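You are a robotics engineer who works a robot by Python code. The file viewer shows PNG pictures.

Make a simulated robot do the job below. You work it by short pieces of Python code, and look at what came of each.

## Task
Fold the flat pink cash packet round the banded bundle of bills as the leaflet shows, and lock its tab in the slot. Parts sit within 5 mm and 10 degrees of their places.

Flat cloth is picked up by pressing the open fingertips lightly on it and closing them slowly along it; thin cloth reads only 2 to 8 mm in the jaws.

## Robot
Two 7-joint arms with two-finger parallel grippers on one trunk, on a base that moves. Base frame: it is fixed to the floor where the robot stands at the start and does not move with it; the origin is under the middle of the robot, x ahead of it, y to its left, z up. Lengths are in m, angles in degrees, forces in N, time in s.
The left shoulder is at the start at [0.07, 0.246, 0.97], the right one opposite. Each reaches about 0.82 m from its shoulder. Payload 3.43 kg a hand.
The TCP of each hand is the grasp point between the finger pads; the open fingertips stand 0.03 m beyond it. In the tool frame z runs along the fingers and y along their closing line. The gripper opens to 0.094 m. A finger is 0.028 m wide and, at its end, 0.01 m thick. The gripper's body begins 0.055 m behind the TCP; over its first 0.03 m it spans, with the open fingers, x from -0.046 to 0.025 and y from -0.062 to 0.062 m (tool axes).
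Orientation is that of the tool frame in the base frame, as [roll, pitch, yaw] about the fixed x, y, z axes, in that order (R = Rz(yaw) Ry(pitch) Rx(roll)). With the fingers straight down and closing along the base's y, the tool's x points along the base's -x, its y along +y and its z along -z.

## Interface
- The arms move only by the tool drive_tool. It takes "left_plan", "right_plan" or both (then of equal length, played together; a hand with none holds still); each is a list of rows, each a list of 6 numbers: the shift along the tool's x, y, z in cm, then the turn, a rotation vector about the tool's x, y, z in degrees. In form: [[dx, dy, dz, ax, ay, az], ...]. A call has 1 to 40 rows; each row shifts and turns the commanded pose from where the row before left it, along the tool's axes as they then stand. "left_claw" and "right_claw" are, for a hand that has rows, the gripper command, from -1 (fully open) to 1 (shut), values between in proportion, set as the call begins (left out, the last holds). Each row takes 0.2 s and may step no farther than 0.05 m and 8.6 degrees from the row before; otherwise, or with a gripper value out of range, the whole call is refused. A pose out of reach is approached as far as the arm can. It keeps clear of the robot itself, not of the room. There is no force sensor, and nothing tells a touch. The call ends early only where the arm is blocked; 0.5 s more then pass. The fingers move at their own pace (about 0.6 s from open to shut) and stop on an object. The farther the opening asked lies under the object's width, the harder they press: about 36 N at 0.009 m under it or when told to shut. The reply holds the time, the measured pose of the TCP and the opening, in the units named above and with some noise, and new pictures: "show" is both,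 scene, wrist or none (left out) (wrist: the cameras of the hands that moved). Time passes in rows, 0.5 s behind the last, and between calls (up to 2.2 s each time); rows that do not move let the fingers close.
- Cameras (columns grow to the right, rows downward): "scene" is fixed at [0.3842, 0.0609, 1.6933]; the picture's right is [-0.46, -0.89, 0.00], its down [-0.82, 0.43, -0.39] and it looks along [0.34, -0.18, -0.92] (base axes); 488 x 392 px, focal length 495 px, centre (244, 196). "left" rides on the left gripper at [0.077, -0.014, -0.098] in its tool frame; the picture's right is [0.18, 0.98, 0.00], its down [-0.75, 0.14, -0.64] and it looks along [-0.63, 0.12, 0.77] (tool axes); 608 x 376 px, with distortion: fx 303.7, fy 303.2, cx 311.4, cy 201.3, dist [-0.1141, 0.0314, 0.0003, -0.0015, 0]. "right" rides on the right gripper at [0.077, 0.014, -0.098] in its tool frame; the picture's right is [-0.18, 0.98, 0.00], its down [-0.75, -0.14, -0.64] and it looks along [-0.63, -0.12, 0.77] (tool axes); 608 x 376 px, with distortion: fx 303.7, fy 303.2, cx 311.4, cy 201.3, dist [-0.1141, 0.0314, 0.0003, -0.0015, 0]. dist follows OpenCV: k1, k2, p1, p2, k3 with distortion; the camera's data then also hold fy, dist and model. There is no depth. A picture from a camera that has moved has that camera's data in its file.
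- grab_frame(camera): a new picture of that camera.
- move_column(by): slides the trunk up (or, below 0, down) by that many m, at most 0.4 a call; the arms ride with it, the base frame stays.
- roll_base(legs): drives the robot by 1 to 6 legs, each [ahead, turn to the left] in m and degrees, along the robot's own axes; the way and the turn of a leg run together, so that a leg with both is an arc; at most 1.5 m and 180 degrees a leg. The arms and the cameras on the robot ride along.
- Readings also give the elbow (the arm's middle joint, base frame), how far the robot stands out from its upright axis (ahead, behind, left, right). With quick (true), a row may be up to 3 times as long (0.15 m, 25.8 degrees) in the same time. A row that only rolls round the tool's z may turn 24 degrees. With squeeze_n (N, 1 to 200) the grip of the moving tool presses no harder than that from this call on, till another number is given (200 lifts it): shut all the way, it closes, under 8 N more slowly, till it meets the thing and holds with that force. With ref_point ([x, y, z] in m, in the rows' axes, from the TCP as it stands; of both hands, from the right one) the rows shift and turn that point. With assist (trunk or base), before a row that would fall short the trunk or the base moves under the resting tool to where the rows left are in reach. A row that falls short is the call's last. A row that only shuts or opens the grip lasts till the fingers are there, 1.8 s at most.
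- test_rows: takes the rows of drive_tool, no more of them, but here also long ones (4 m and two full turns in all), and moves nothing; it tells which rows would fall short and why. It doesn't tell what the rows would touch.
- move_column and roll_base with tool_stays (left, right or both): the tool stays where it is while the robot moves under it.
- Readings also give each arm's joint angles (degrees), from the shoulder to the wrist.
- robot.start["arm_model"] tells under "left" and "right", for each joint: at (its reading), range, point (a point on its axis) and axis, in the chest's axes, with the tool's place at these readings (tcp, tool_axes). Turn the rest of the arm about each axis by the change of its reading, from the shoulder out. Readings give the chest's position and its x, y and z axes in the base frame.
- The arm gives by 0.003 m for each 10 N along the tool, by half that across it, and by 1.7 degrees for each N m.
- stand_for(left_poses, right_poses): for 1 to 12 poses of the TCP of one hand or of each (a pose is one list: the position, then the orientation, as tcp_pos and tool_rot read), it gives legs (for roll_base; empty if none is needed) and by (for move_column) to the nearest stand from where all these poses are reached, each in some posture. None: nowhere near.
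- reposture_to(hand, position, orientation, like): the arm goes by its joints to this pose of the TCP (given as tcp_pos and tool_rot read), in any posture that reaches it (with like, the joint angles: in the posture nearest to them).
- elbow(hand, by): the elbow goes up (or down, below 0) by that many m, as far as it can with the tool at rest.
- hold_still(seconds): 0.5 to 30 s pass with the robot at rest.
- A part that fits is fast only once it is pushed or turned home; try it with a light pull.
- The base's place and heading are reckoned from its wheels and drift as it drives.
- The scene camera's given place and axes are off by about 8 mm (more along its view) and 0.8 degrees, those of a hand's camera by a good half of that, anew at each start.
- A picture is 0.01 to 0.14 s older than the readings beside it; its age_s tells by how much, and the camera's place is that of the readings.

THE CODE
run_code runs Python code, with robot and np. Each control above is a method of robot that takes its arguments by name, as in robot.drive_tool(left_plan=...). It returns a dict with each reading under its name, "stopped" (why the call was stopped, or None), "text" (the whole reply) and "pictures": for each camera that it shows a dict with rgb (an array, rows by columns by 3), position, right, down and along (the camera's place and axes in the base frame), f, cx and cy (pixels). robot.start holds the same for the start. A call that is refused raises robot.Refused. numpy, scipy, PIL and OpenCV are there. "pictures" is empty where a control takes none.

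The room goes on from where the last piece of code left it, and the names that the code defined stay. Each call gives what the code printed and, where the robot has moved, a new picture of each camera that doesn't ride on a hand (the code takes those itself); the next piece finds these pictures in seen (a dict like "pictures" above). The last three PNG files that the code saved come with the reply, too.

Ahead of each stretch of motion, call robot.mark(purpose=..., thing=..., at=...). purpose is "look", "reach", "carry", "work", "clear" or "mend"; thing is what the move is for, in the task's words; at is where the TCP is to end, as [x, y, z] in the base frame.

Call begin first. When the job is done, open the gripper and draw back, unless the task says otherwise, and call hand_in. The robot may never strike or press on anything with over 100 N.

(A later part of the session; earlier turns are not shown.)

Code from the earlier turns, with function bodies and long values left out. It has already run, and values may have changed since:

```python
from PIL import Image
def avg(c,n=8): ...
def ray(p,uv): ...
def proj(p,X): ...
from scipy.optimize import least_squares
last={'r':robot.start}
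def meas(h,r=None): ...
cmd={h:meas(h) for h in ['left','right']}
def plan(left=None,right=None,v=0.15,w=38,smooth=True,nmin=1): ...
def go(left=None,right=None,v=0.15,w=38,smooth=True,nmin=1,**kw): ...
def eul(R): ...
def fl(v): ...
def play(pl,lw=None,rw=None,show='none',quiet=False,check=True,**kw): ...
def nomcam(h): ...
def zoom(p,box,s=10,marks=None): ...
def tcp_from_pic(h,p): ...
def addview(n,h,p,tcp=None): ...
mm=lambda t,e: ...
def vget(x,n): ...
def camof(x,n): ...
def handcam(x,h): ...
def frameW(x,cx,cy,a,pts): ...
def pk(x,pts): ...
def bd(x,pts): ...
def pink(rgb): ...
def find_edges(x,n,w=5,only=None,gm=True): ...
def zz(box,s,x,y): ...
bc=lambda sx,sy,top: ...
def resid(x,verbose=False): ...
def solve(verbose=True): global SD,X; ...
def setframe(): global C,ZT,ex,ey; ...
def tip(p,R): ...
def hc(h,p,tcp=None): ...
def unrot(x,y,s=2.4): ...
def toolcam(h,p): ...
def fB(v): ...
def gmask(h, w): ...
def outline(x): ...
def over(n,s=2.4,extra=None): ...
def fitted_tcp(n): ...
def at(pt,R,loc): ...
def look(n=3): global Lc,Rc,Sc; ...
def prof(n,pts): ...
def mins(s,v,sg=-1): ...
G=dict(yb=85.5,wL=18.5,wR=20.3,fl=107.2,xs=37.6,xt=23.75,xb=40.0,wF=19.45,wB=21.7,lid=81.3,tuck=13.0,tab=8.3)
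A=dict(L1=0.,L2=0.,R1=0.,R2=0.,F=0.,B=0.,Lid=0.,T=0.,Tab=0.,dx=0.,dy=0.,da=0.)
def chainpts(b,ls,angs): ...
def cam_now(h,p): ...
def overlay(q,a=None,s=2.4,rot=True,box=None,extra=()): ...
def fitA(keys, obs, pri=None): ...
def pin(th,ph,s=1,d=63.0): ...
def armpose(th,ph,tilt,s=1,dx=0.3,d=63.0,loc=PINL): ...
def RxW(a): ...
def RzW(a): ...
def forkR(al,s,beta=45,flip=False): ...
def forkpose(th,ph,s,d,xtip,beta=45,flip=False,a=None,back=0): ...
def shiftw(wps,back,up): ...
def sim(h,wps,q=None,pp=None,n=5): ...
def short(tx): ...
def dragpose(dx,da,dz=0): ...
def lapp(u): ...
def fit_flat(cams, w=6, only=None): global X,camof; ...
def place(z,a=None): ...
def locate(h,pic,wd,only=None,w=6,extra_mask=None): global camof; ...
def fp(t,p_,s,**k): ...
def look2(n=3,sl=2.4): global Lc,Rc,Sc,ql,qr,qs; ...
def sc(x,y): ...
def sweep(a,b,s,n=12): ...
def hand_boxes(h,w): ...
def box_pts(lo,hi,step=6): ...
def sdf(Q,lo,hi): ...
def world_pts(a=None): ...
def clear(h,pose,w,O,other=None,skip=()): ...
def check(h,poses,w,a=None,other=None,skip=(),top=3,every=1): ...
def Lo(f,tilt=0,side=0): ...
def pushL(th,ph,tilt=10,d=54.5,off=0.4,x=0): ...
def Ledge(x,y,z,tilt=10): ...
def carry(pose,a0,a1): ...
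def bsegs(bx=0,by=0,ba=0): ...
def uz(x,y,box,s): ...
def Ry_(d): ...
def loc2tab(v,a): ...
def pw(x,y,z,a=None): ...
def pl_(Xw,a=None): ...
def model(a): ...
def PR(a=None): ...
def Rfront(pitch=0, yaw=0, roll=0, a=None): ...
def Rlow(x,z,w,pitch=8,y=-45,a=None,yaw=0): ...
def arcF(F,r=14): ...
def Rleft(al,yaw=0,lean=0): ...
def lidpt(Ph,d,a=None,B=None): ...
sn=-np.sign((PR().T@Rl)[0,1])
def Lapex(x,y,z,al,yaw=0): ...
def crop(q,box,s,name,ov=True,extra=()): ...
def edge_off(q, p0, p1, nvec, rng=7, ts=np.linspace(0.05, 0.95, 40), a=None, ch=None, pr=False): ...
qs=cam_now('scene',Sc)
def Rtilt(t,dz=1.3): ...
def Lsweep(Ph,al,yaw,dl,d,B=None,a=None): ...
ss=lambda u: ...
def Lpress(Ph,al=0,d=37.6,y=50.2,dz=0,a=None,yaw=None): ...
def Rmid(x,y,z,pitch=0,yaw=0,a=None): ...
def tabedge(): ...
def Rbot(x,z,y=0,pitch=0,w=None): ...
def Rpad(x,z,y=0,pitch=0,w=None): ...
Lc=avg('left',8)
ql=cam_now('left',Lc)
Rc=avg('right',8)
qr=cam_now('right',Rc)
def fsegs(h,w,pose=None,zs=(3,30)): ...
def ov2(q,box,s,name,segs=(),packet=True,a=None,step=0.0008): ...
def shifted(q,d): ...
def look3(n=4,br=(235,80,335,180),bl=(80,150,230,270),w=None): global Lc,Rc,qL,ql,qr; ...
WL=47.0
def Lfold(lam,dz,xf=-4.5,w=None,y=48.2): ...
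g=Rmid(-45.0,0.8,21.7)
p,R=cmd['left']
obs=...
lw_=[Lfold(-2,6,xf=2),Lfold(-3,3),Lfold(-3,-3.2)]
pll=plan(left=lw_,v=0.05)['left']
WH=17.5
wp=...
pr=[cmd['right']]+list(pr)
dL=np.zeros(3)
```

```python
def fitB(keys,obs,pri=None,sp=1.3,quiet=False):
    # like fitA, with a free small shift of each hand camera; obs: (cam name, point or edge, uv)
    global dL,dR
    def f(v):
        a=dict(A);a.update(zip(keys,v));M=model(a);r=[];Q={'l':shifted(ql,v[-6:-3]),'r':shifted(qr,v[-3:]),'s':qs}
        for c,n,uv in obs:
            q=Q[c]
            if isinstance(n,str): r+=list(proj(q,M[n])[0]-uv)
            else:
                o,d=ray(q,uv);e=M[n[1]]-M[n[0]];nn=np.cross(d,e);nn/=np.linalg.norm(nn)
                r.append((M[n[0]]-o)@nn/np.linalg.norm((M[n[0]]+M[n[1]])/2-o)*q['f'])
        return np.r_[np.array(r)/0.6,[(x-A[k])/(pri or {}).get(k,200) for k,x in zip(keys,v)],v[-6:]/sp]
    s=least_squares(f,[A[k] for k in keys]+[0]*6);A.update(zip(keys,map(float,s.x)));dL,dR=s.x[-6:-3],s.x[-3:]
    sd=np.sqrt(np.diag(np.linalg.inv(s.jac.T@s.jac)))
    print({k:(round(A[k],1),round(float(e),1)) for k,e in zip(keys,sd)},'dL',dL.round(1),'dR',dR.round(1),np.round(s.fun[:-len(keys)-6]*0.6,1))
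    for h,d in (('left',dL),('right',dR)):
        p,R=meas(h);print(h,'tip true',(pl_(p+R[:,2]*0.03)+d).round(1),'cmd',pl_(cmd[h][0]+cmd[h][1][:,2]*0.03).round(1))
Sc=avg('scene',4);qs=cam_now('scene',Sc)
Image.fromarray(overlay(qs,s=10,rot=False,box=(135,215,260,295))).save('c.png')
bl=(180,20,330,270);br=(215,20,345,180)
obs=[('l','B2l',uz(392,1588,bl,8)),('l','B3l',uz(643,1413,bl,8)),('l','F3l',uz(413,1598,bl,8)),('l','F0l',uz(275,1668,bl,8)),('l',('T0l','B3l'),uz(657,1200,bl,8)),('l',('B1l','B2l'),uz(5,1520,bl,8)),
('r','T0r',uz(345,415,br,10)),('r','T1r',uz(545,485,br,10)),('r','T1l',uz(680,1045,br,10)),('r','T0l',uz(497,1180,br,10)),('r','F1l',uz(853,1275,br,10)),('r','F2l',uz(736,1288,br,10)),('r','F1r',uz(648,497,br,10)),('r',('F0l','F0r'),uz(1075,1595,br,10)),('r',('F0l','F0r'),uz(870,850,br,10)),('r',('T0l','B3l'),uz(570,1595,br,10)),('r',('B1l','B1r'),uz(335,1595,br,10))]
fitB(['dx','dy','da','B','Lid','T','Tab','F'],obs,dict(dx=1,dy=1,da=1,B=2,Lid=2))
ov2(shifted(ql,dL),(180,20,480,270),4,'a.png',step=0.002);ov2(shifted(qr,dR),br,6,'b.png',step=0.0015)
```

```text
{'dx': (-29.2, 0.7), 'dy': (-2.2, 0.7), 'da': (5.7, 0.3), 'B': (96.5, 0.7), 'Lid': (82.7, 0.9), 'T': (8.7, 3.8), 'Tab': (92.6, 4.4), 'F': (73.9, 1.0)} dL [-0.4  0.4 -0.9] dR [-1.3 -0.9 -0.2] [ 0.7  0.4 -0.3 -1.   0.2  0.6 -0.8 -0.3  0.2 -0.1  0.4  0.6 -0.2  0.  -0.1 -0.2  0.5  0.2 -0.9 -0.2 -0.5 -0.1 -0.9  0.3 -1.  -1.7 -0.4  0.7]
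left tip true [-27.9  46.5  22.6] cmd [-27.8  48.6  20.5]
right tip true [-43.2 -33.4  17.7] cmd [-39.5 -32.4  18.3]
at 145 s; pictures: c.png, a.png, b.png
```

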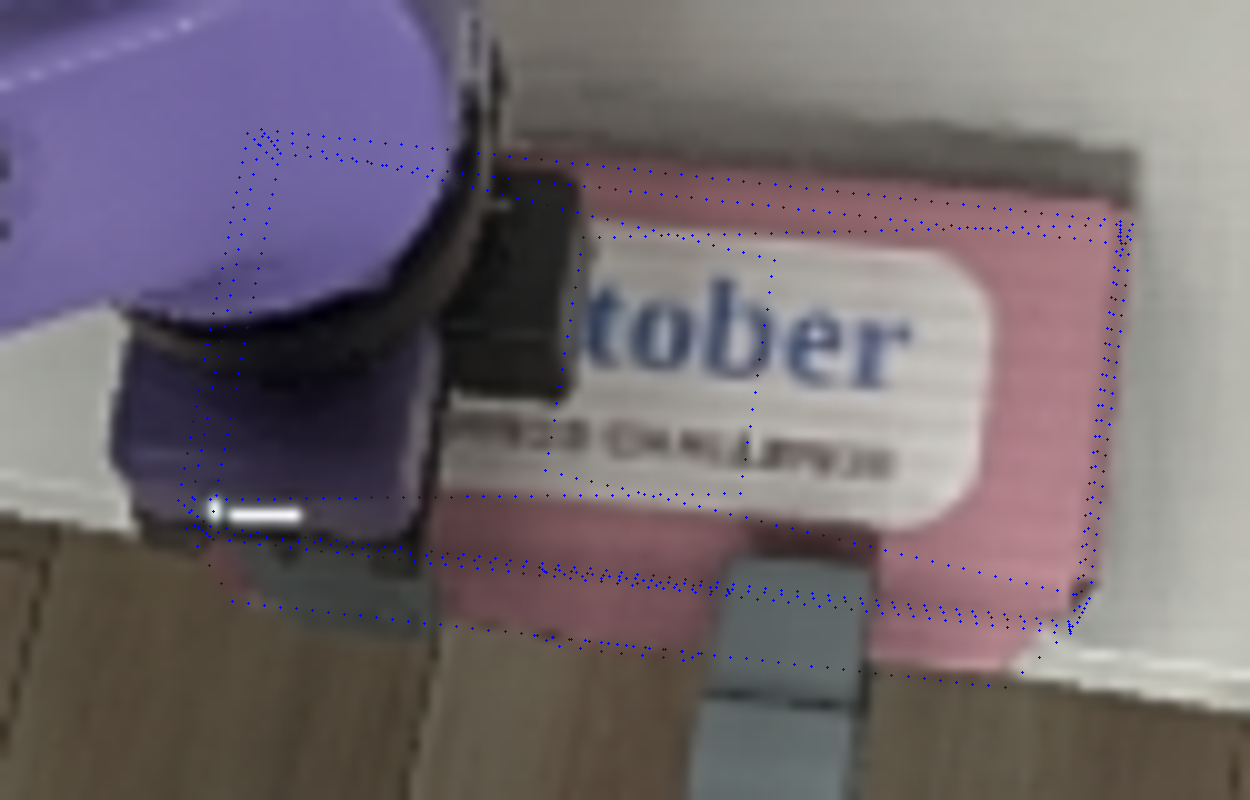

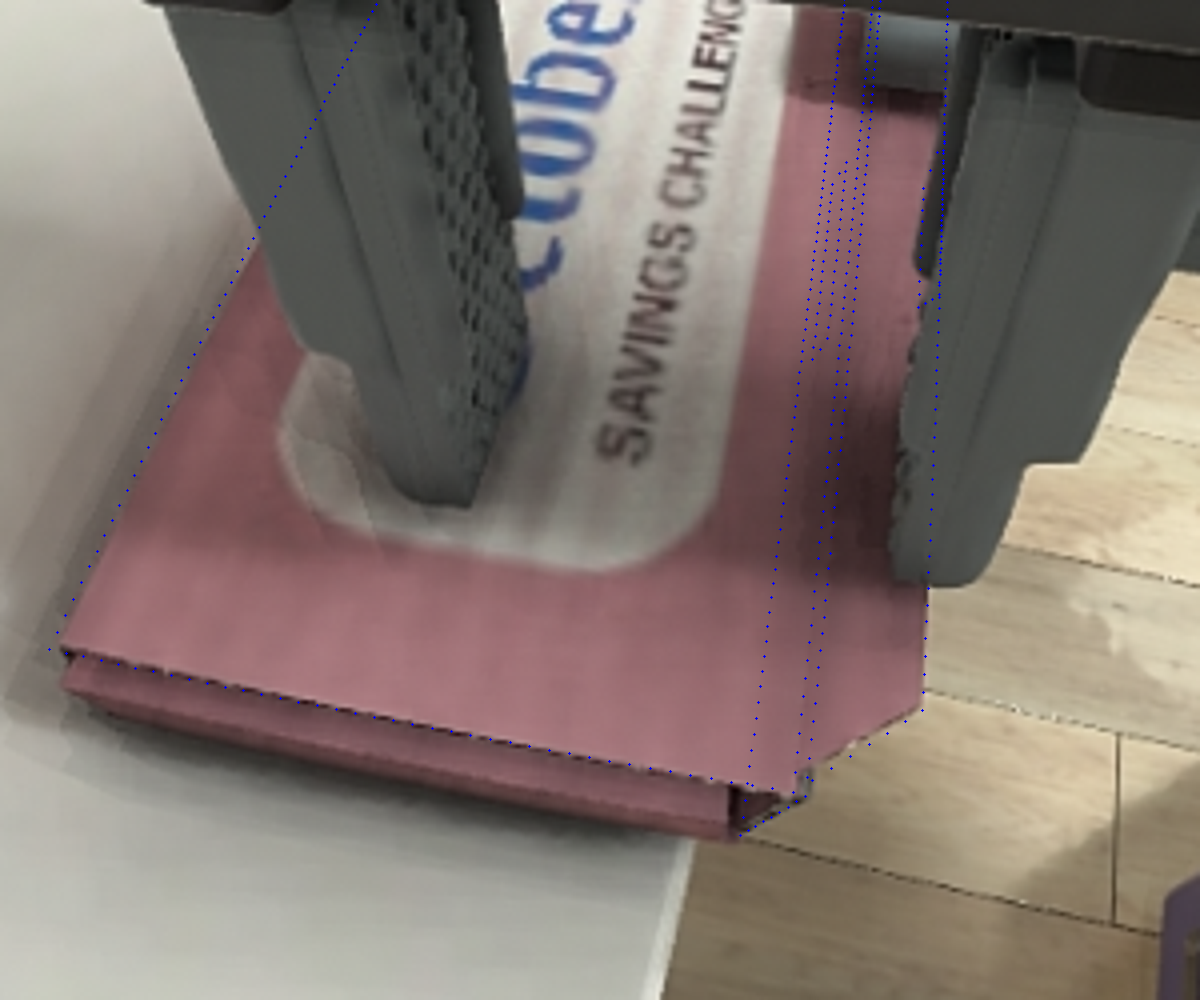

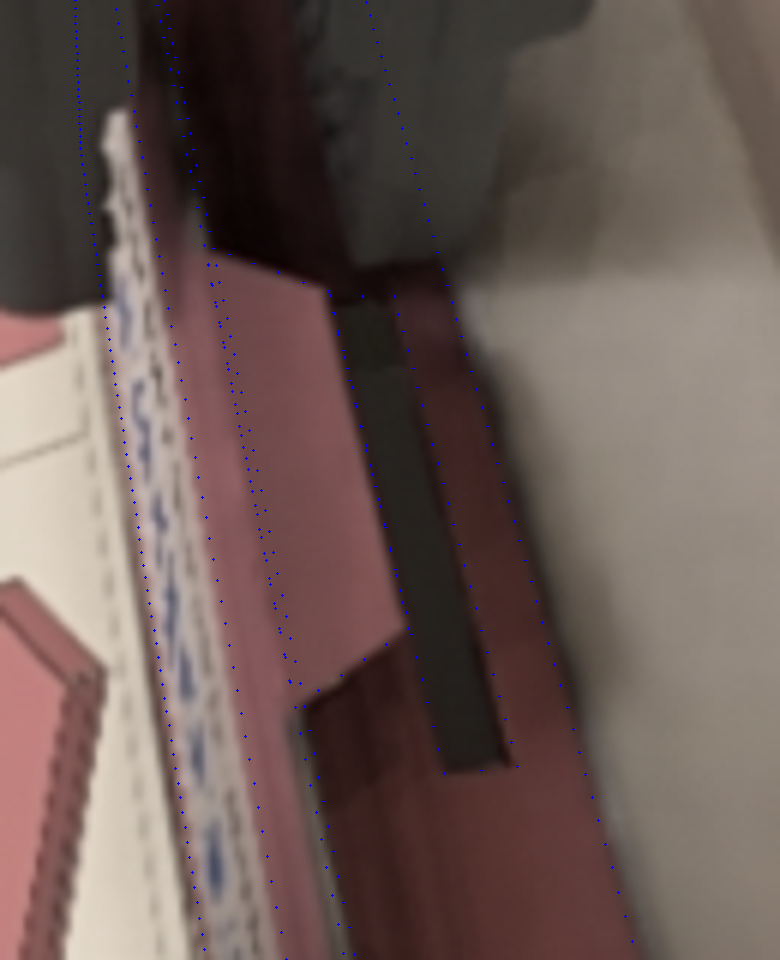

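```python
def Lrot(base,lam,dz):
    # turn the left hand about the far fingertip's pad edge
    p,R=base;pt=p+R@np.array([0,-sn*47.7/2,30])/1000
    ax=R[:,0]*1.0;ax[2]=0;ax/=np.linalg.norm(ax)
    from scipy.spatial.transform import Rotation as Ro
    Q=Ro.from_rotvec(-ax*np.radians(lam)).as_matrix();R2=Q@R
    return at(pt+[0,0,dz/1000],R2,(0,-sn*47.7/2,30))
LB=cmd['left']
for lam in (0,7,12.5):
    p,R=Lrot(LB,lam,-4);print(lam,(PR().T@R[:,2]).round(2),pl_(p+R@np.array([0,-sn*47.7/2,30])/1000).round(1),pl_(p+R@np.array([0,sn*47.7/2,30])/1000).round(1))
r0=cmd['right'];r1=Rpad(-37.6,11.2,-32.4,3)
print(pl_(r0[0]),pl_(r1[0]))
def mix(a,b,t):
    from scipy.spatial.transform import Rotation as Ro
    return a[0]+(b[0]-a[0])*t,Ro.from_rotvec(Ro.from_matrix(b[1]@a[1].T).as_rotvec()*t).as_matrix()@a[1]
pll=[Lrot(LB,0.5,-2.2),Lrot(LB,1.5,-4),Lrot(LB,3,-4.2),Lrot(LB,4.5,-4.4),Lrot(LB,5.8,-4.5),Lrot(LB,6.5,-4.5)]
rup=(r0[0]+[0,0,0.0012],r0[1])
prr=[r0,rup,mix(rup,r1,0.4),mix(rup,r1,0.8),r1,r1]
robot.mark(purpose='work',thing='tuck flap and front wall of the cash packet',at=list(map(float,pll[-1][0])))
play({'left':pll,'right':prr})
A.update(T=20,F=84)
def look4(n=4,br=(215,20,345,180),bl=(180,20,480,270)):
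    global Lc,Rc,ql,qr,Sc,qs
    Lc=avg('left',n);ql=cam_now('left',Lc);Rc=avg('right',n);qr=cam_now('right',Rc);Sc=avg('scene',n);qs=cam_now('scene',Sc)
    ov2(ql,bl,4,'a.png',step=0.002);ov2(qr,br,6,'b.png',step=0.0015);Image.fromarray(overlay(qs,s=10,rot=False,box=(135,215,260,295))).save('c.png')
look4()
```

```text
0 [-0.05  0.   -1.  ] [-4.  48.  15.3] [-51.6  49.1  17.8]
7 [ 0.07 -0.   -1.  ] [-4.  48.  15.3] [-51.6  49.1  12. ]
12.5 [ 0.17 -0.   -0.99] [-4.  48.  15.3] [-51.   49.1   7.4]
[-69.4384 -31.6572  19.9081] [-67.1009 -32.4     21.5081]
t 146.5 stopped None
  left P [-63.1  42.2  51.7] err mm [ 0.4 -1.   8.5] deg [ 0.  -0.5  0.2] w 0.0476 q [114.3, 22.3, 61.1, 86.0, -44.2, -85.7, -3.4]
  right P [-99.8 -43.1  18.7] err mm [-7.  -1.9 -2.8] deg [-0.   0.4 -0.2] w 0.0181 q [113.2, -3.6, 37.4, 113.9, -132.2, -109.5, -87.3]
at 146 s; pictures: scene, a.png, b.png, c.png
```

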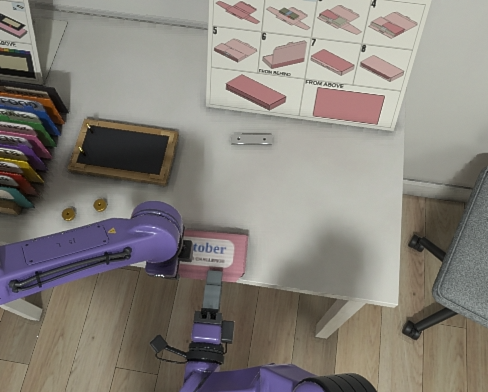

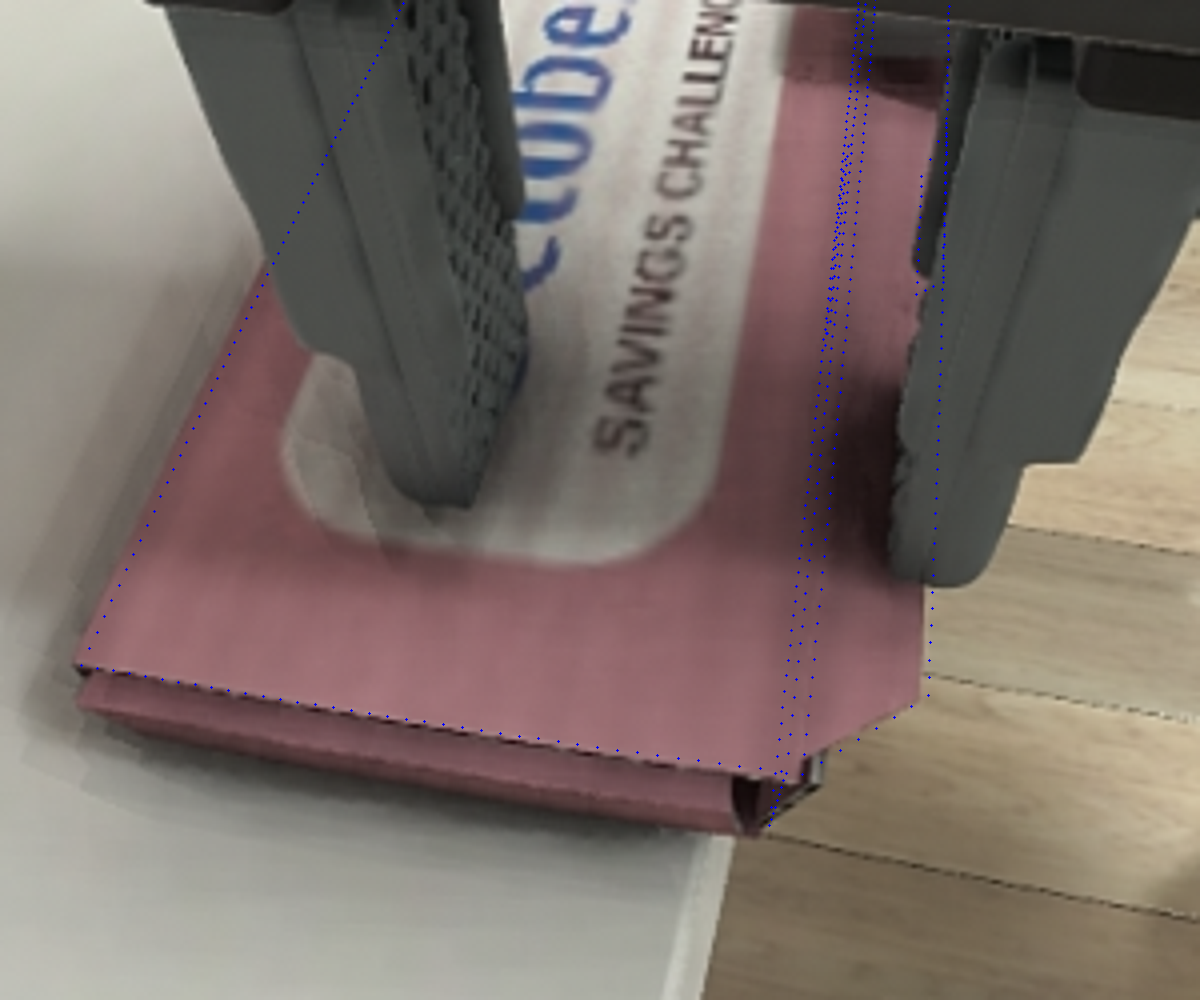

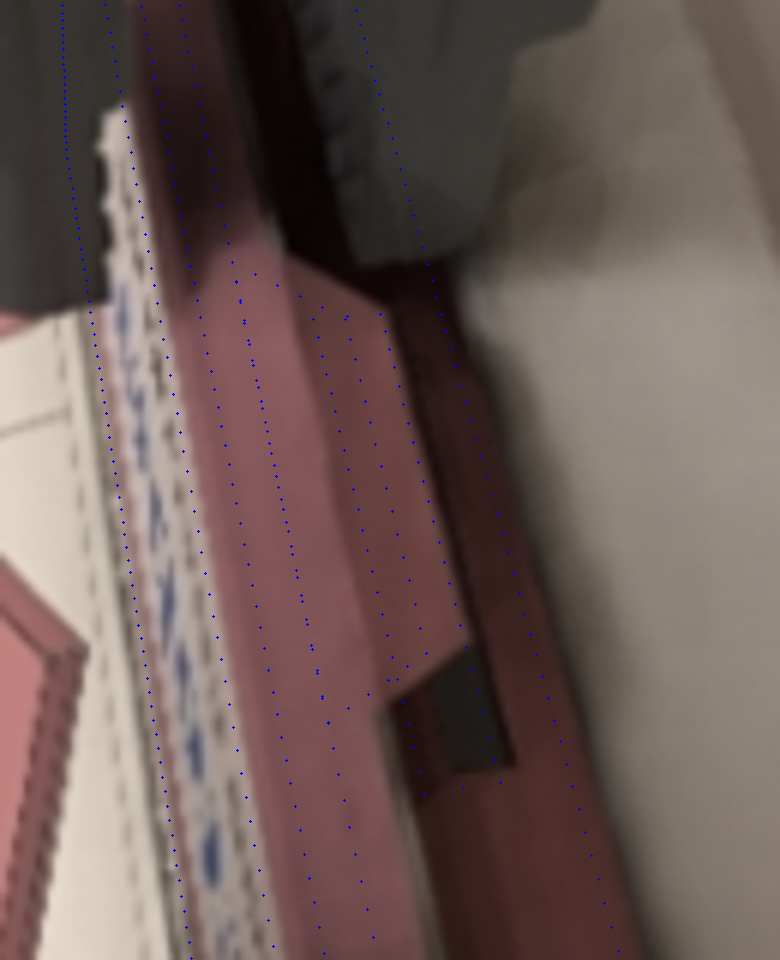

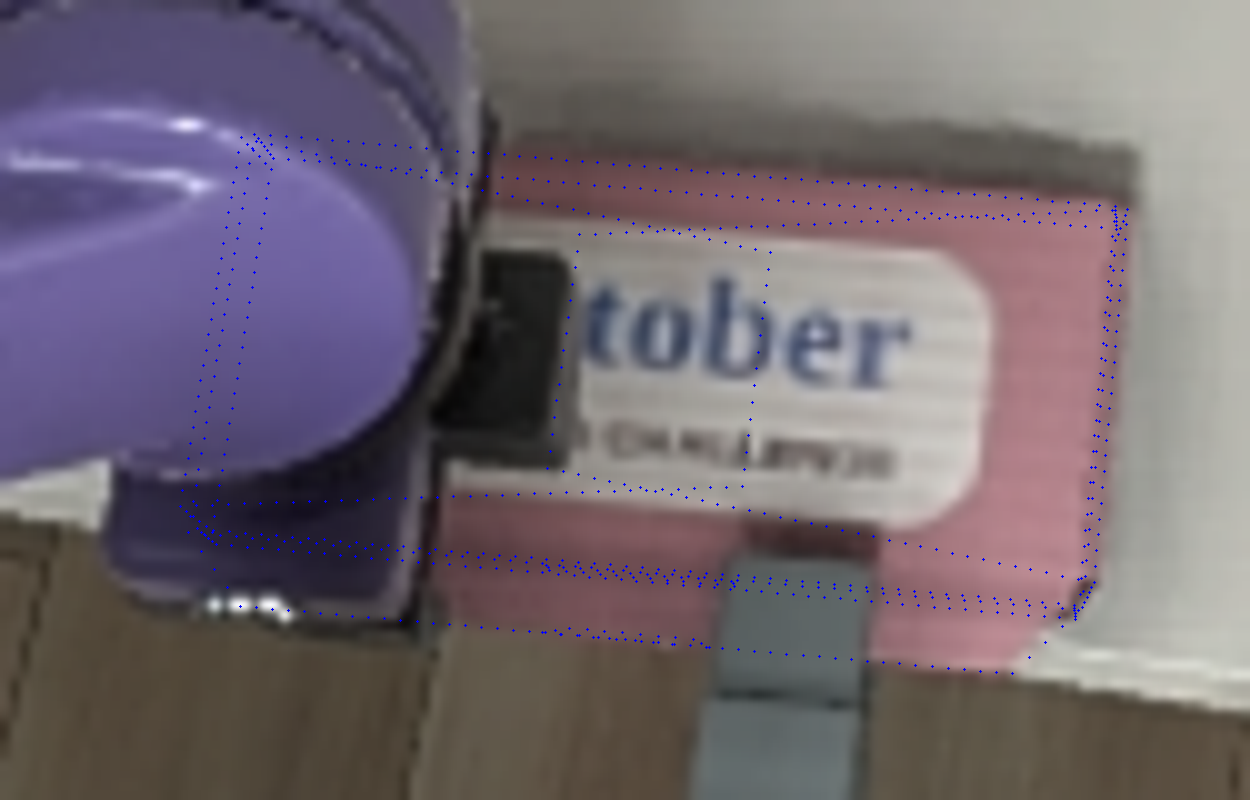

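```python
rb=(r0[0]-r0[1][:,2]*0.0008,r0[1])
robot.mark(purpose='mend',thing='front wall of the cash packet',at=list(map(float,rb[0])))
go(right=[rb],nmin=2)
A.update(T=27,F=74)
look4()
```

```text
t 147.2 stopped None
  right P [-100.   -42.8   18.5] err mm [-4.  -2.1 -1.4] deg [ 0.  -0.1  0.1] w 0.0174 q [111.5, -3.3, 38.1, 113.1, -131.4, -111.8, -87.3]
at 147 s; pictures: scene, a.png, b.png, c.png
```

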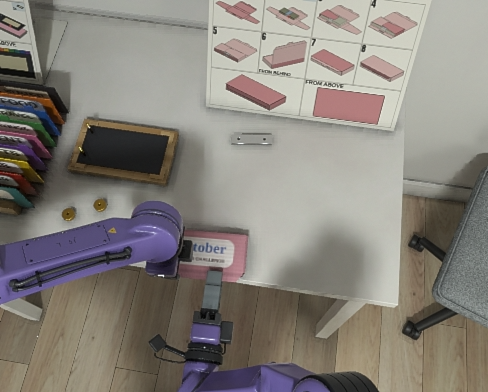

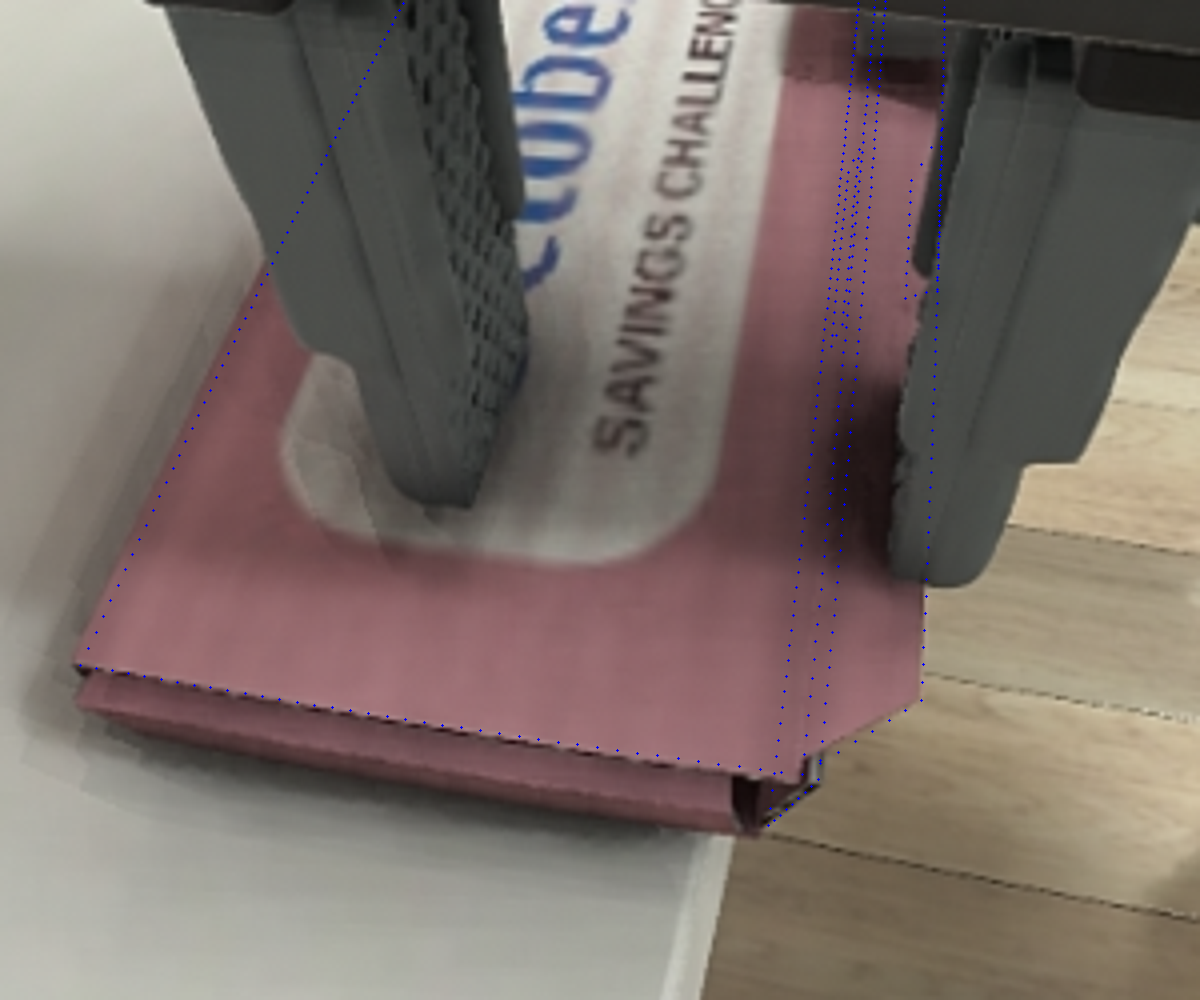

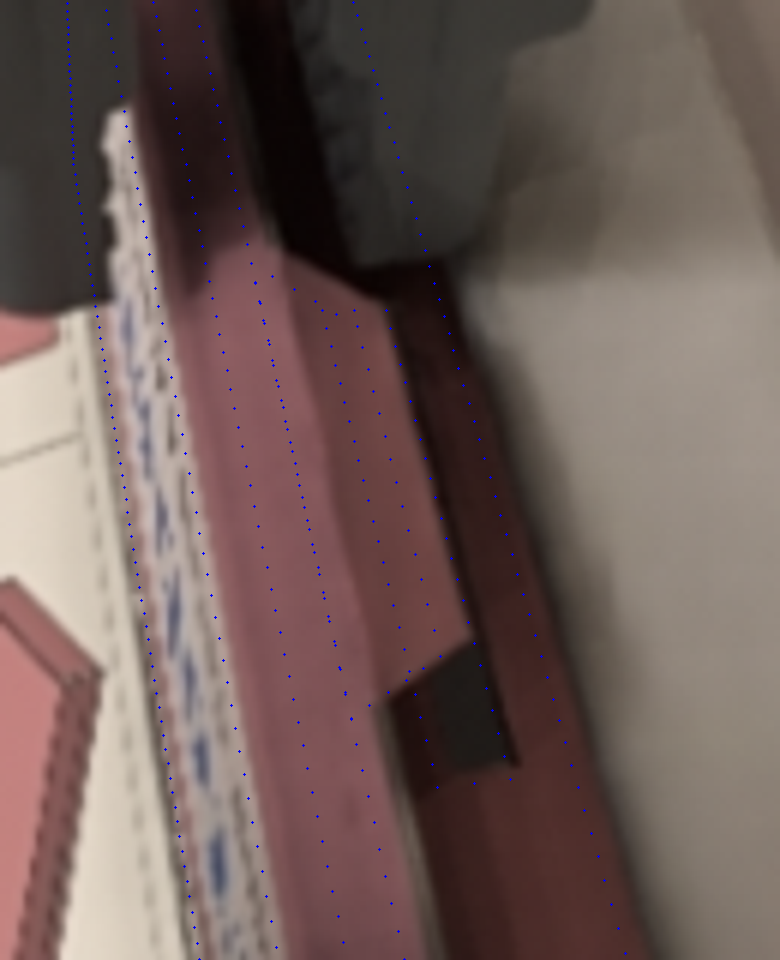

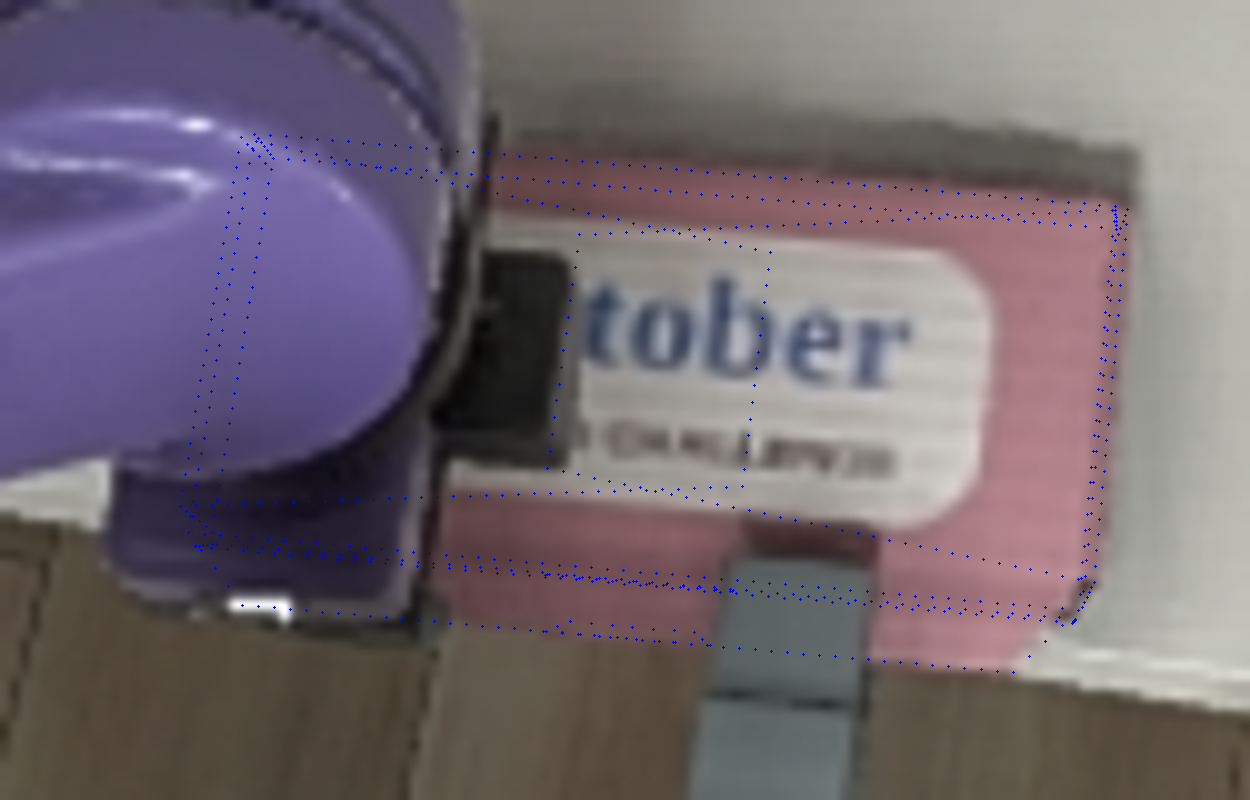

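```python
bl=(180,20,480,270);br=(215,20,345,180)
obs=[('l','B2l',uz(798,782,bl,4)),('l','B3l',uz(920,700,bl,4)),('l','F3l',uz(820,785,bl,4)),('l','F0l',uz(762,825,bl,4)),('l',('T0l','B3l'),uz(923,600,bl,4)),('l','B1l',uz(74,664,bl,4)),('l','L1f',uz(730,812,bl,4)),
('r','T0r',uz(283,250,br,6)),('r','T1r',uz(385,302,br,6)),('r','T1l',uz(472,638,br,6)),('r','T0l',uz(380,703,br,6)),('r','F1l',uz(520,765,br,6)),('r',('F0l','F0r'),uz(652,955,br,6)),('r',('F0l','F0r'),uz(445,275,br,6)),('r',('T0l','B3l'),uz(437,955,br,6)),('r',('B1l','B1r'),uz(203,955,br,6))]
fitB(['dx','dy','da','B','Lid','T','Tab','F','L1'],obs,dict(dx=1,dy=1,da=1,B=2,Lid=2))
def side(a=None):
    a=a or A;o=chainpts(G['xb'],[G['wB'],G['lid'],G['tuck'],G['tab']],[a['B'],a['Lid'],a['T'],a['Tab']]);f=chainpts(G['xb'],[5,5.5,G['wF']-10.5],[a['F'],0,0])
    return np.array(o).round(1)[2:],(np.array(f)*[-1,1]).round(1)[1:]
for T in (A['T'],45,50,55,60,70,90): print(round(T),*side(dict(A,T=T))[0])
print(*side()[1])
p,R=meas('left');print([ (pl_(p+R@np.array([0,s_*47.6/2,30])/1000)+dL).round(1) for s_ in (1,-1)])
```

```text
{'dx': (-29.2, 0.7), 'dy': (-2.3, 0.7), 'da': (5.6, 0.2), 'B': (97.0, 0.6), 'Lid': (83.4, 0.9), 'T': (22.5, 3.2), 'Tab': (92.3, 3.6), 'F': (71.2, 0.9), 'L1': (80.3, 0.8)} dL [-0.6 -0.3 -0.6] dR [0.6 0.4 0.9] [ 0.3  0.5  0.2 -1.1 -0.1  0.8 -0.1 -0.2 -0.3  0.  -0.  -0.1 -0.   1.1  0.5 -0.2 -0.8 -0.2  0.3 -0.1  0.3 -0.8 -0.4 -1.3  0.1 -0.3  0.8]
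left tip true [-27.8  47.2  21.1] cmd [-27.8  48.6  13.3]
right tip true [-43.8 -33.5  17.9] cmd [-40.2 -32.3  18.4]
23 [-43.9  21.6] [-55.9  16.5] [-52.4   9. ]
45 [-43.9  21.6] [-53.1  12.3] [-46.9   6.7]
50 [-43.9  21.6] [-52.2  11.6] [-45.6   6.5]
55 [-43.9  21.6] [-51.3  10.9] [-44.3   6.4]
60 [-43.9  21.6] [-50.4  10.3] [-43.    6.5]
70 [-43.9  21.6] [-48.3   9.3] [-40.4   6.9]
90 [-43.9  21.6] [-43.9   8.6] [-35.6   9. ]
[-41.6   5.2] [-43.4  10.4] [-46.3  18.9]
[array([-4.1, 46.7, 22.7]), array([-51.6,  47.7,  19.5])]
at 147 s; pictures: none, as the robot has not moved
```

```python
WH=17.4
print(pl_(cmd['right'][0]+cmd['right'][1]@np.array([0,-WH/2,30])/1000))
prr=[Rpad(-43.6,10.2,-32.3,2),Rpad(-44.2,12.3,-32.3,1),Rpad(-42.8,12.7,-32.3,0),Rpad(-40.2,12.7,-32.3,0),Rpad(-38.3,12.3,-32.3,0),Rpad(-38.0,11.3,-32.3,0)]
robot.mark(purpose='work',thing='front wall of the cash packet',at=list(map(float,prr[-1][0])))
play({'right':prr})
A.update(F=85)
look4()
```

```text
[-40.6948 -32.3099   9.6918]
t 148.7 stopped None
  right P [-97.4 -43.3  21.7] err mm [-3.7 -2.1  1.7] deg [-0.1 -0.5  0.1] w 0.017 q [110.5, -4.0, 36.6, 112.0, -133.2, -114.7, -84.7]
at 149 s; pictures: scene, a.png, b.png, c.png
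```

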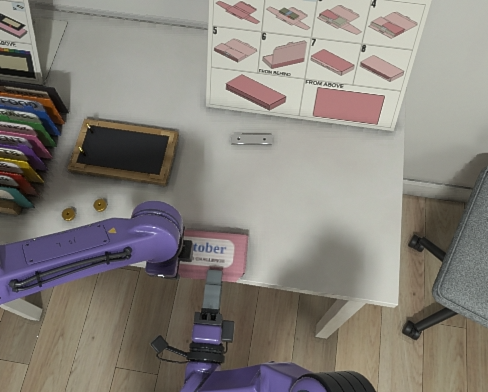

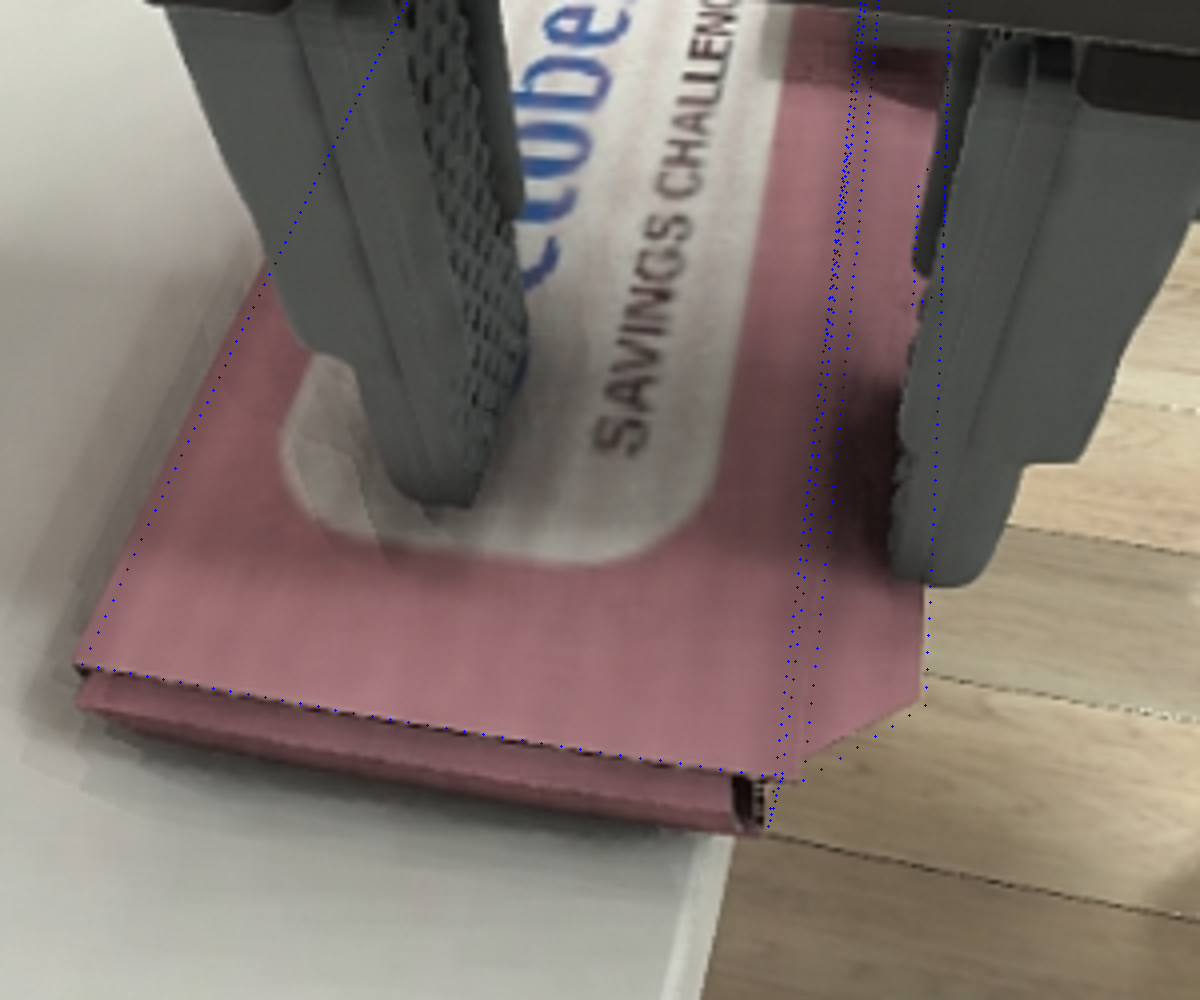

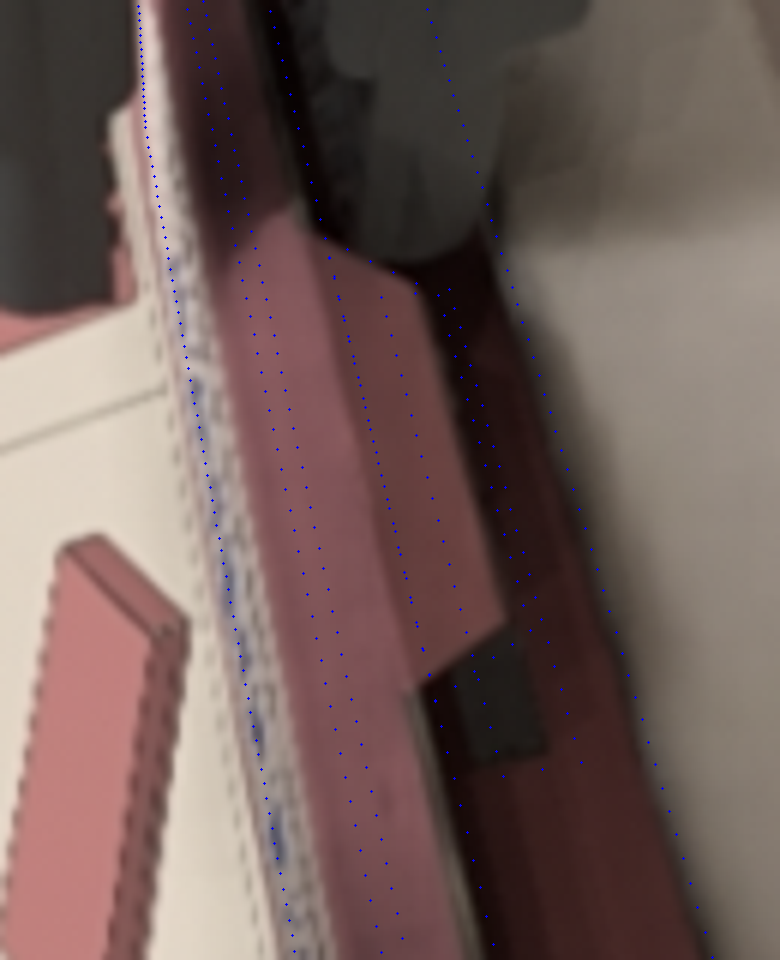

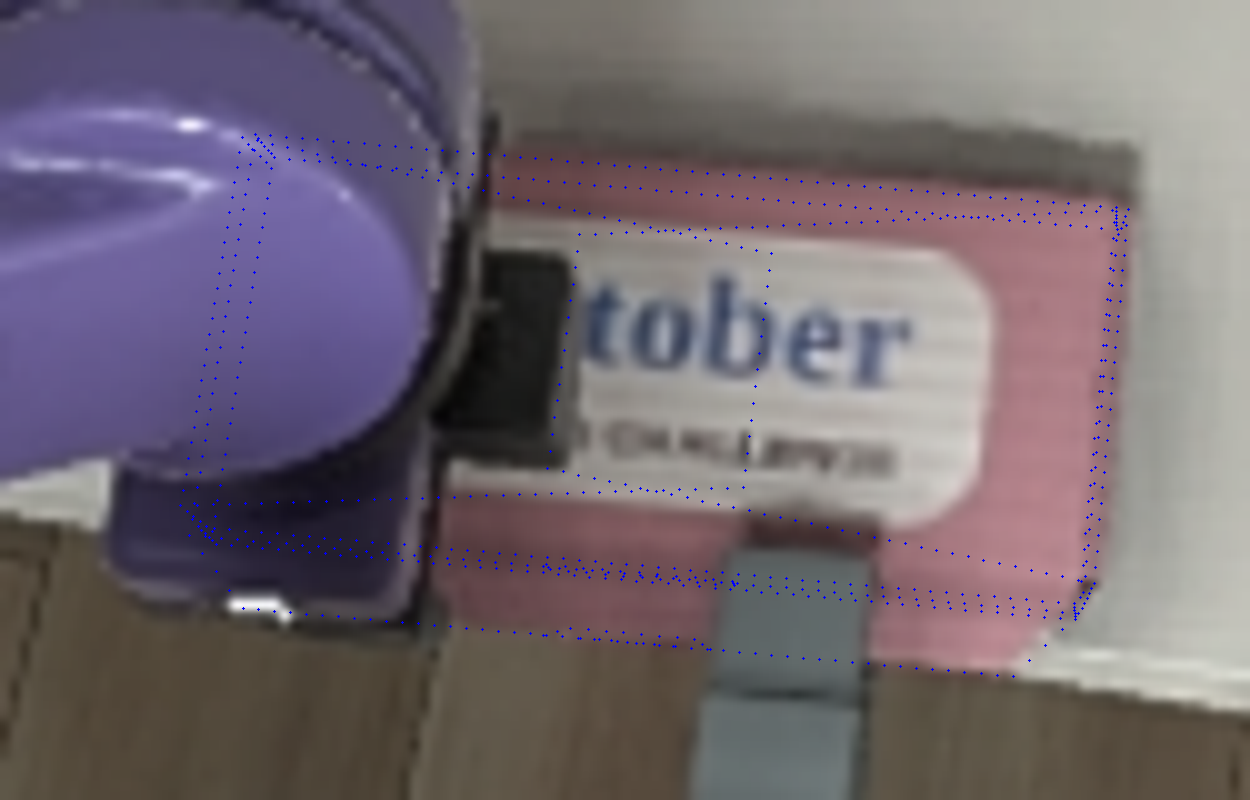

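```python
lams=[7.5,9,10.7,12.4,13.7,14.5]
pll=[Lrot(LB,l,-4.5) for l in lams]
prr=[Rpad(-38.5,z,-32.3,0) for z in (10.5,9.7,9.4,9.4,9.4,9.4)]
check('left',pll[-1:],0.0476,dict(A,T=55),top=4,other=('right',prr[-1],0.0174))
robot.mark(purpose='work',thing='tuck flap of the cash packet',at=list(map(float,pll[-1][0])))
play({'left':pll,'right':prr})
A.update(T=55,F=87)
look4()
```

```text
0 [-27.  49.  10.] [('lid', 'tip+', -4.4), ('flapL', 'tip+', -2.6), ('bundle', 'tip+', 0.1), ('tuck', 'tip-', 0.2)]
t 150.1 stopped None
  left P [-67.3  41.4  46. ] err mm [-0.1 -1.5  6.6] deg [ 0.1 -0.7  0.1] w 0.0481 q [116.9, 23.8, 58.7, 93.9, -55.5, -77.8, 1.6]
  right P [-97.1 -43.   19. ] err mm [-2.9 -1.8  0.9] deg [-0.1 -0.5  0.1] w 0.017 q [110.2, -4.1, 36.5, 111.9, -133.2, -114.9, -84.5]
at 150 s; pictures: scene, a.png, b.png, c.png
```

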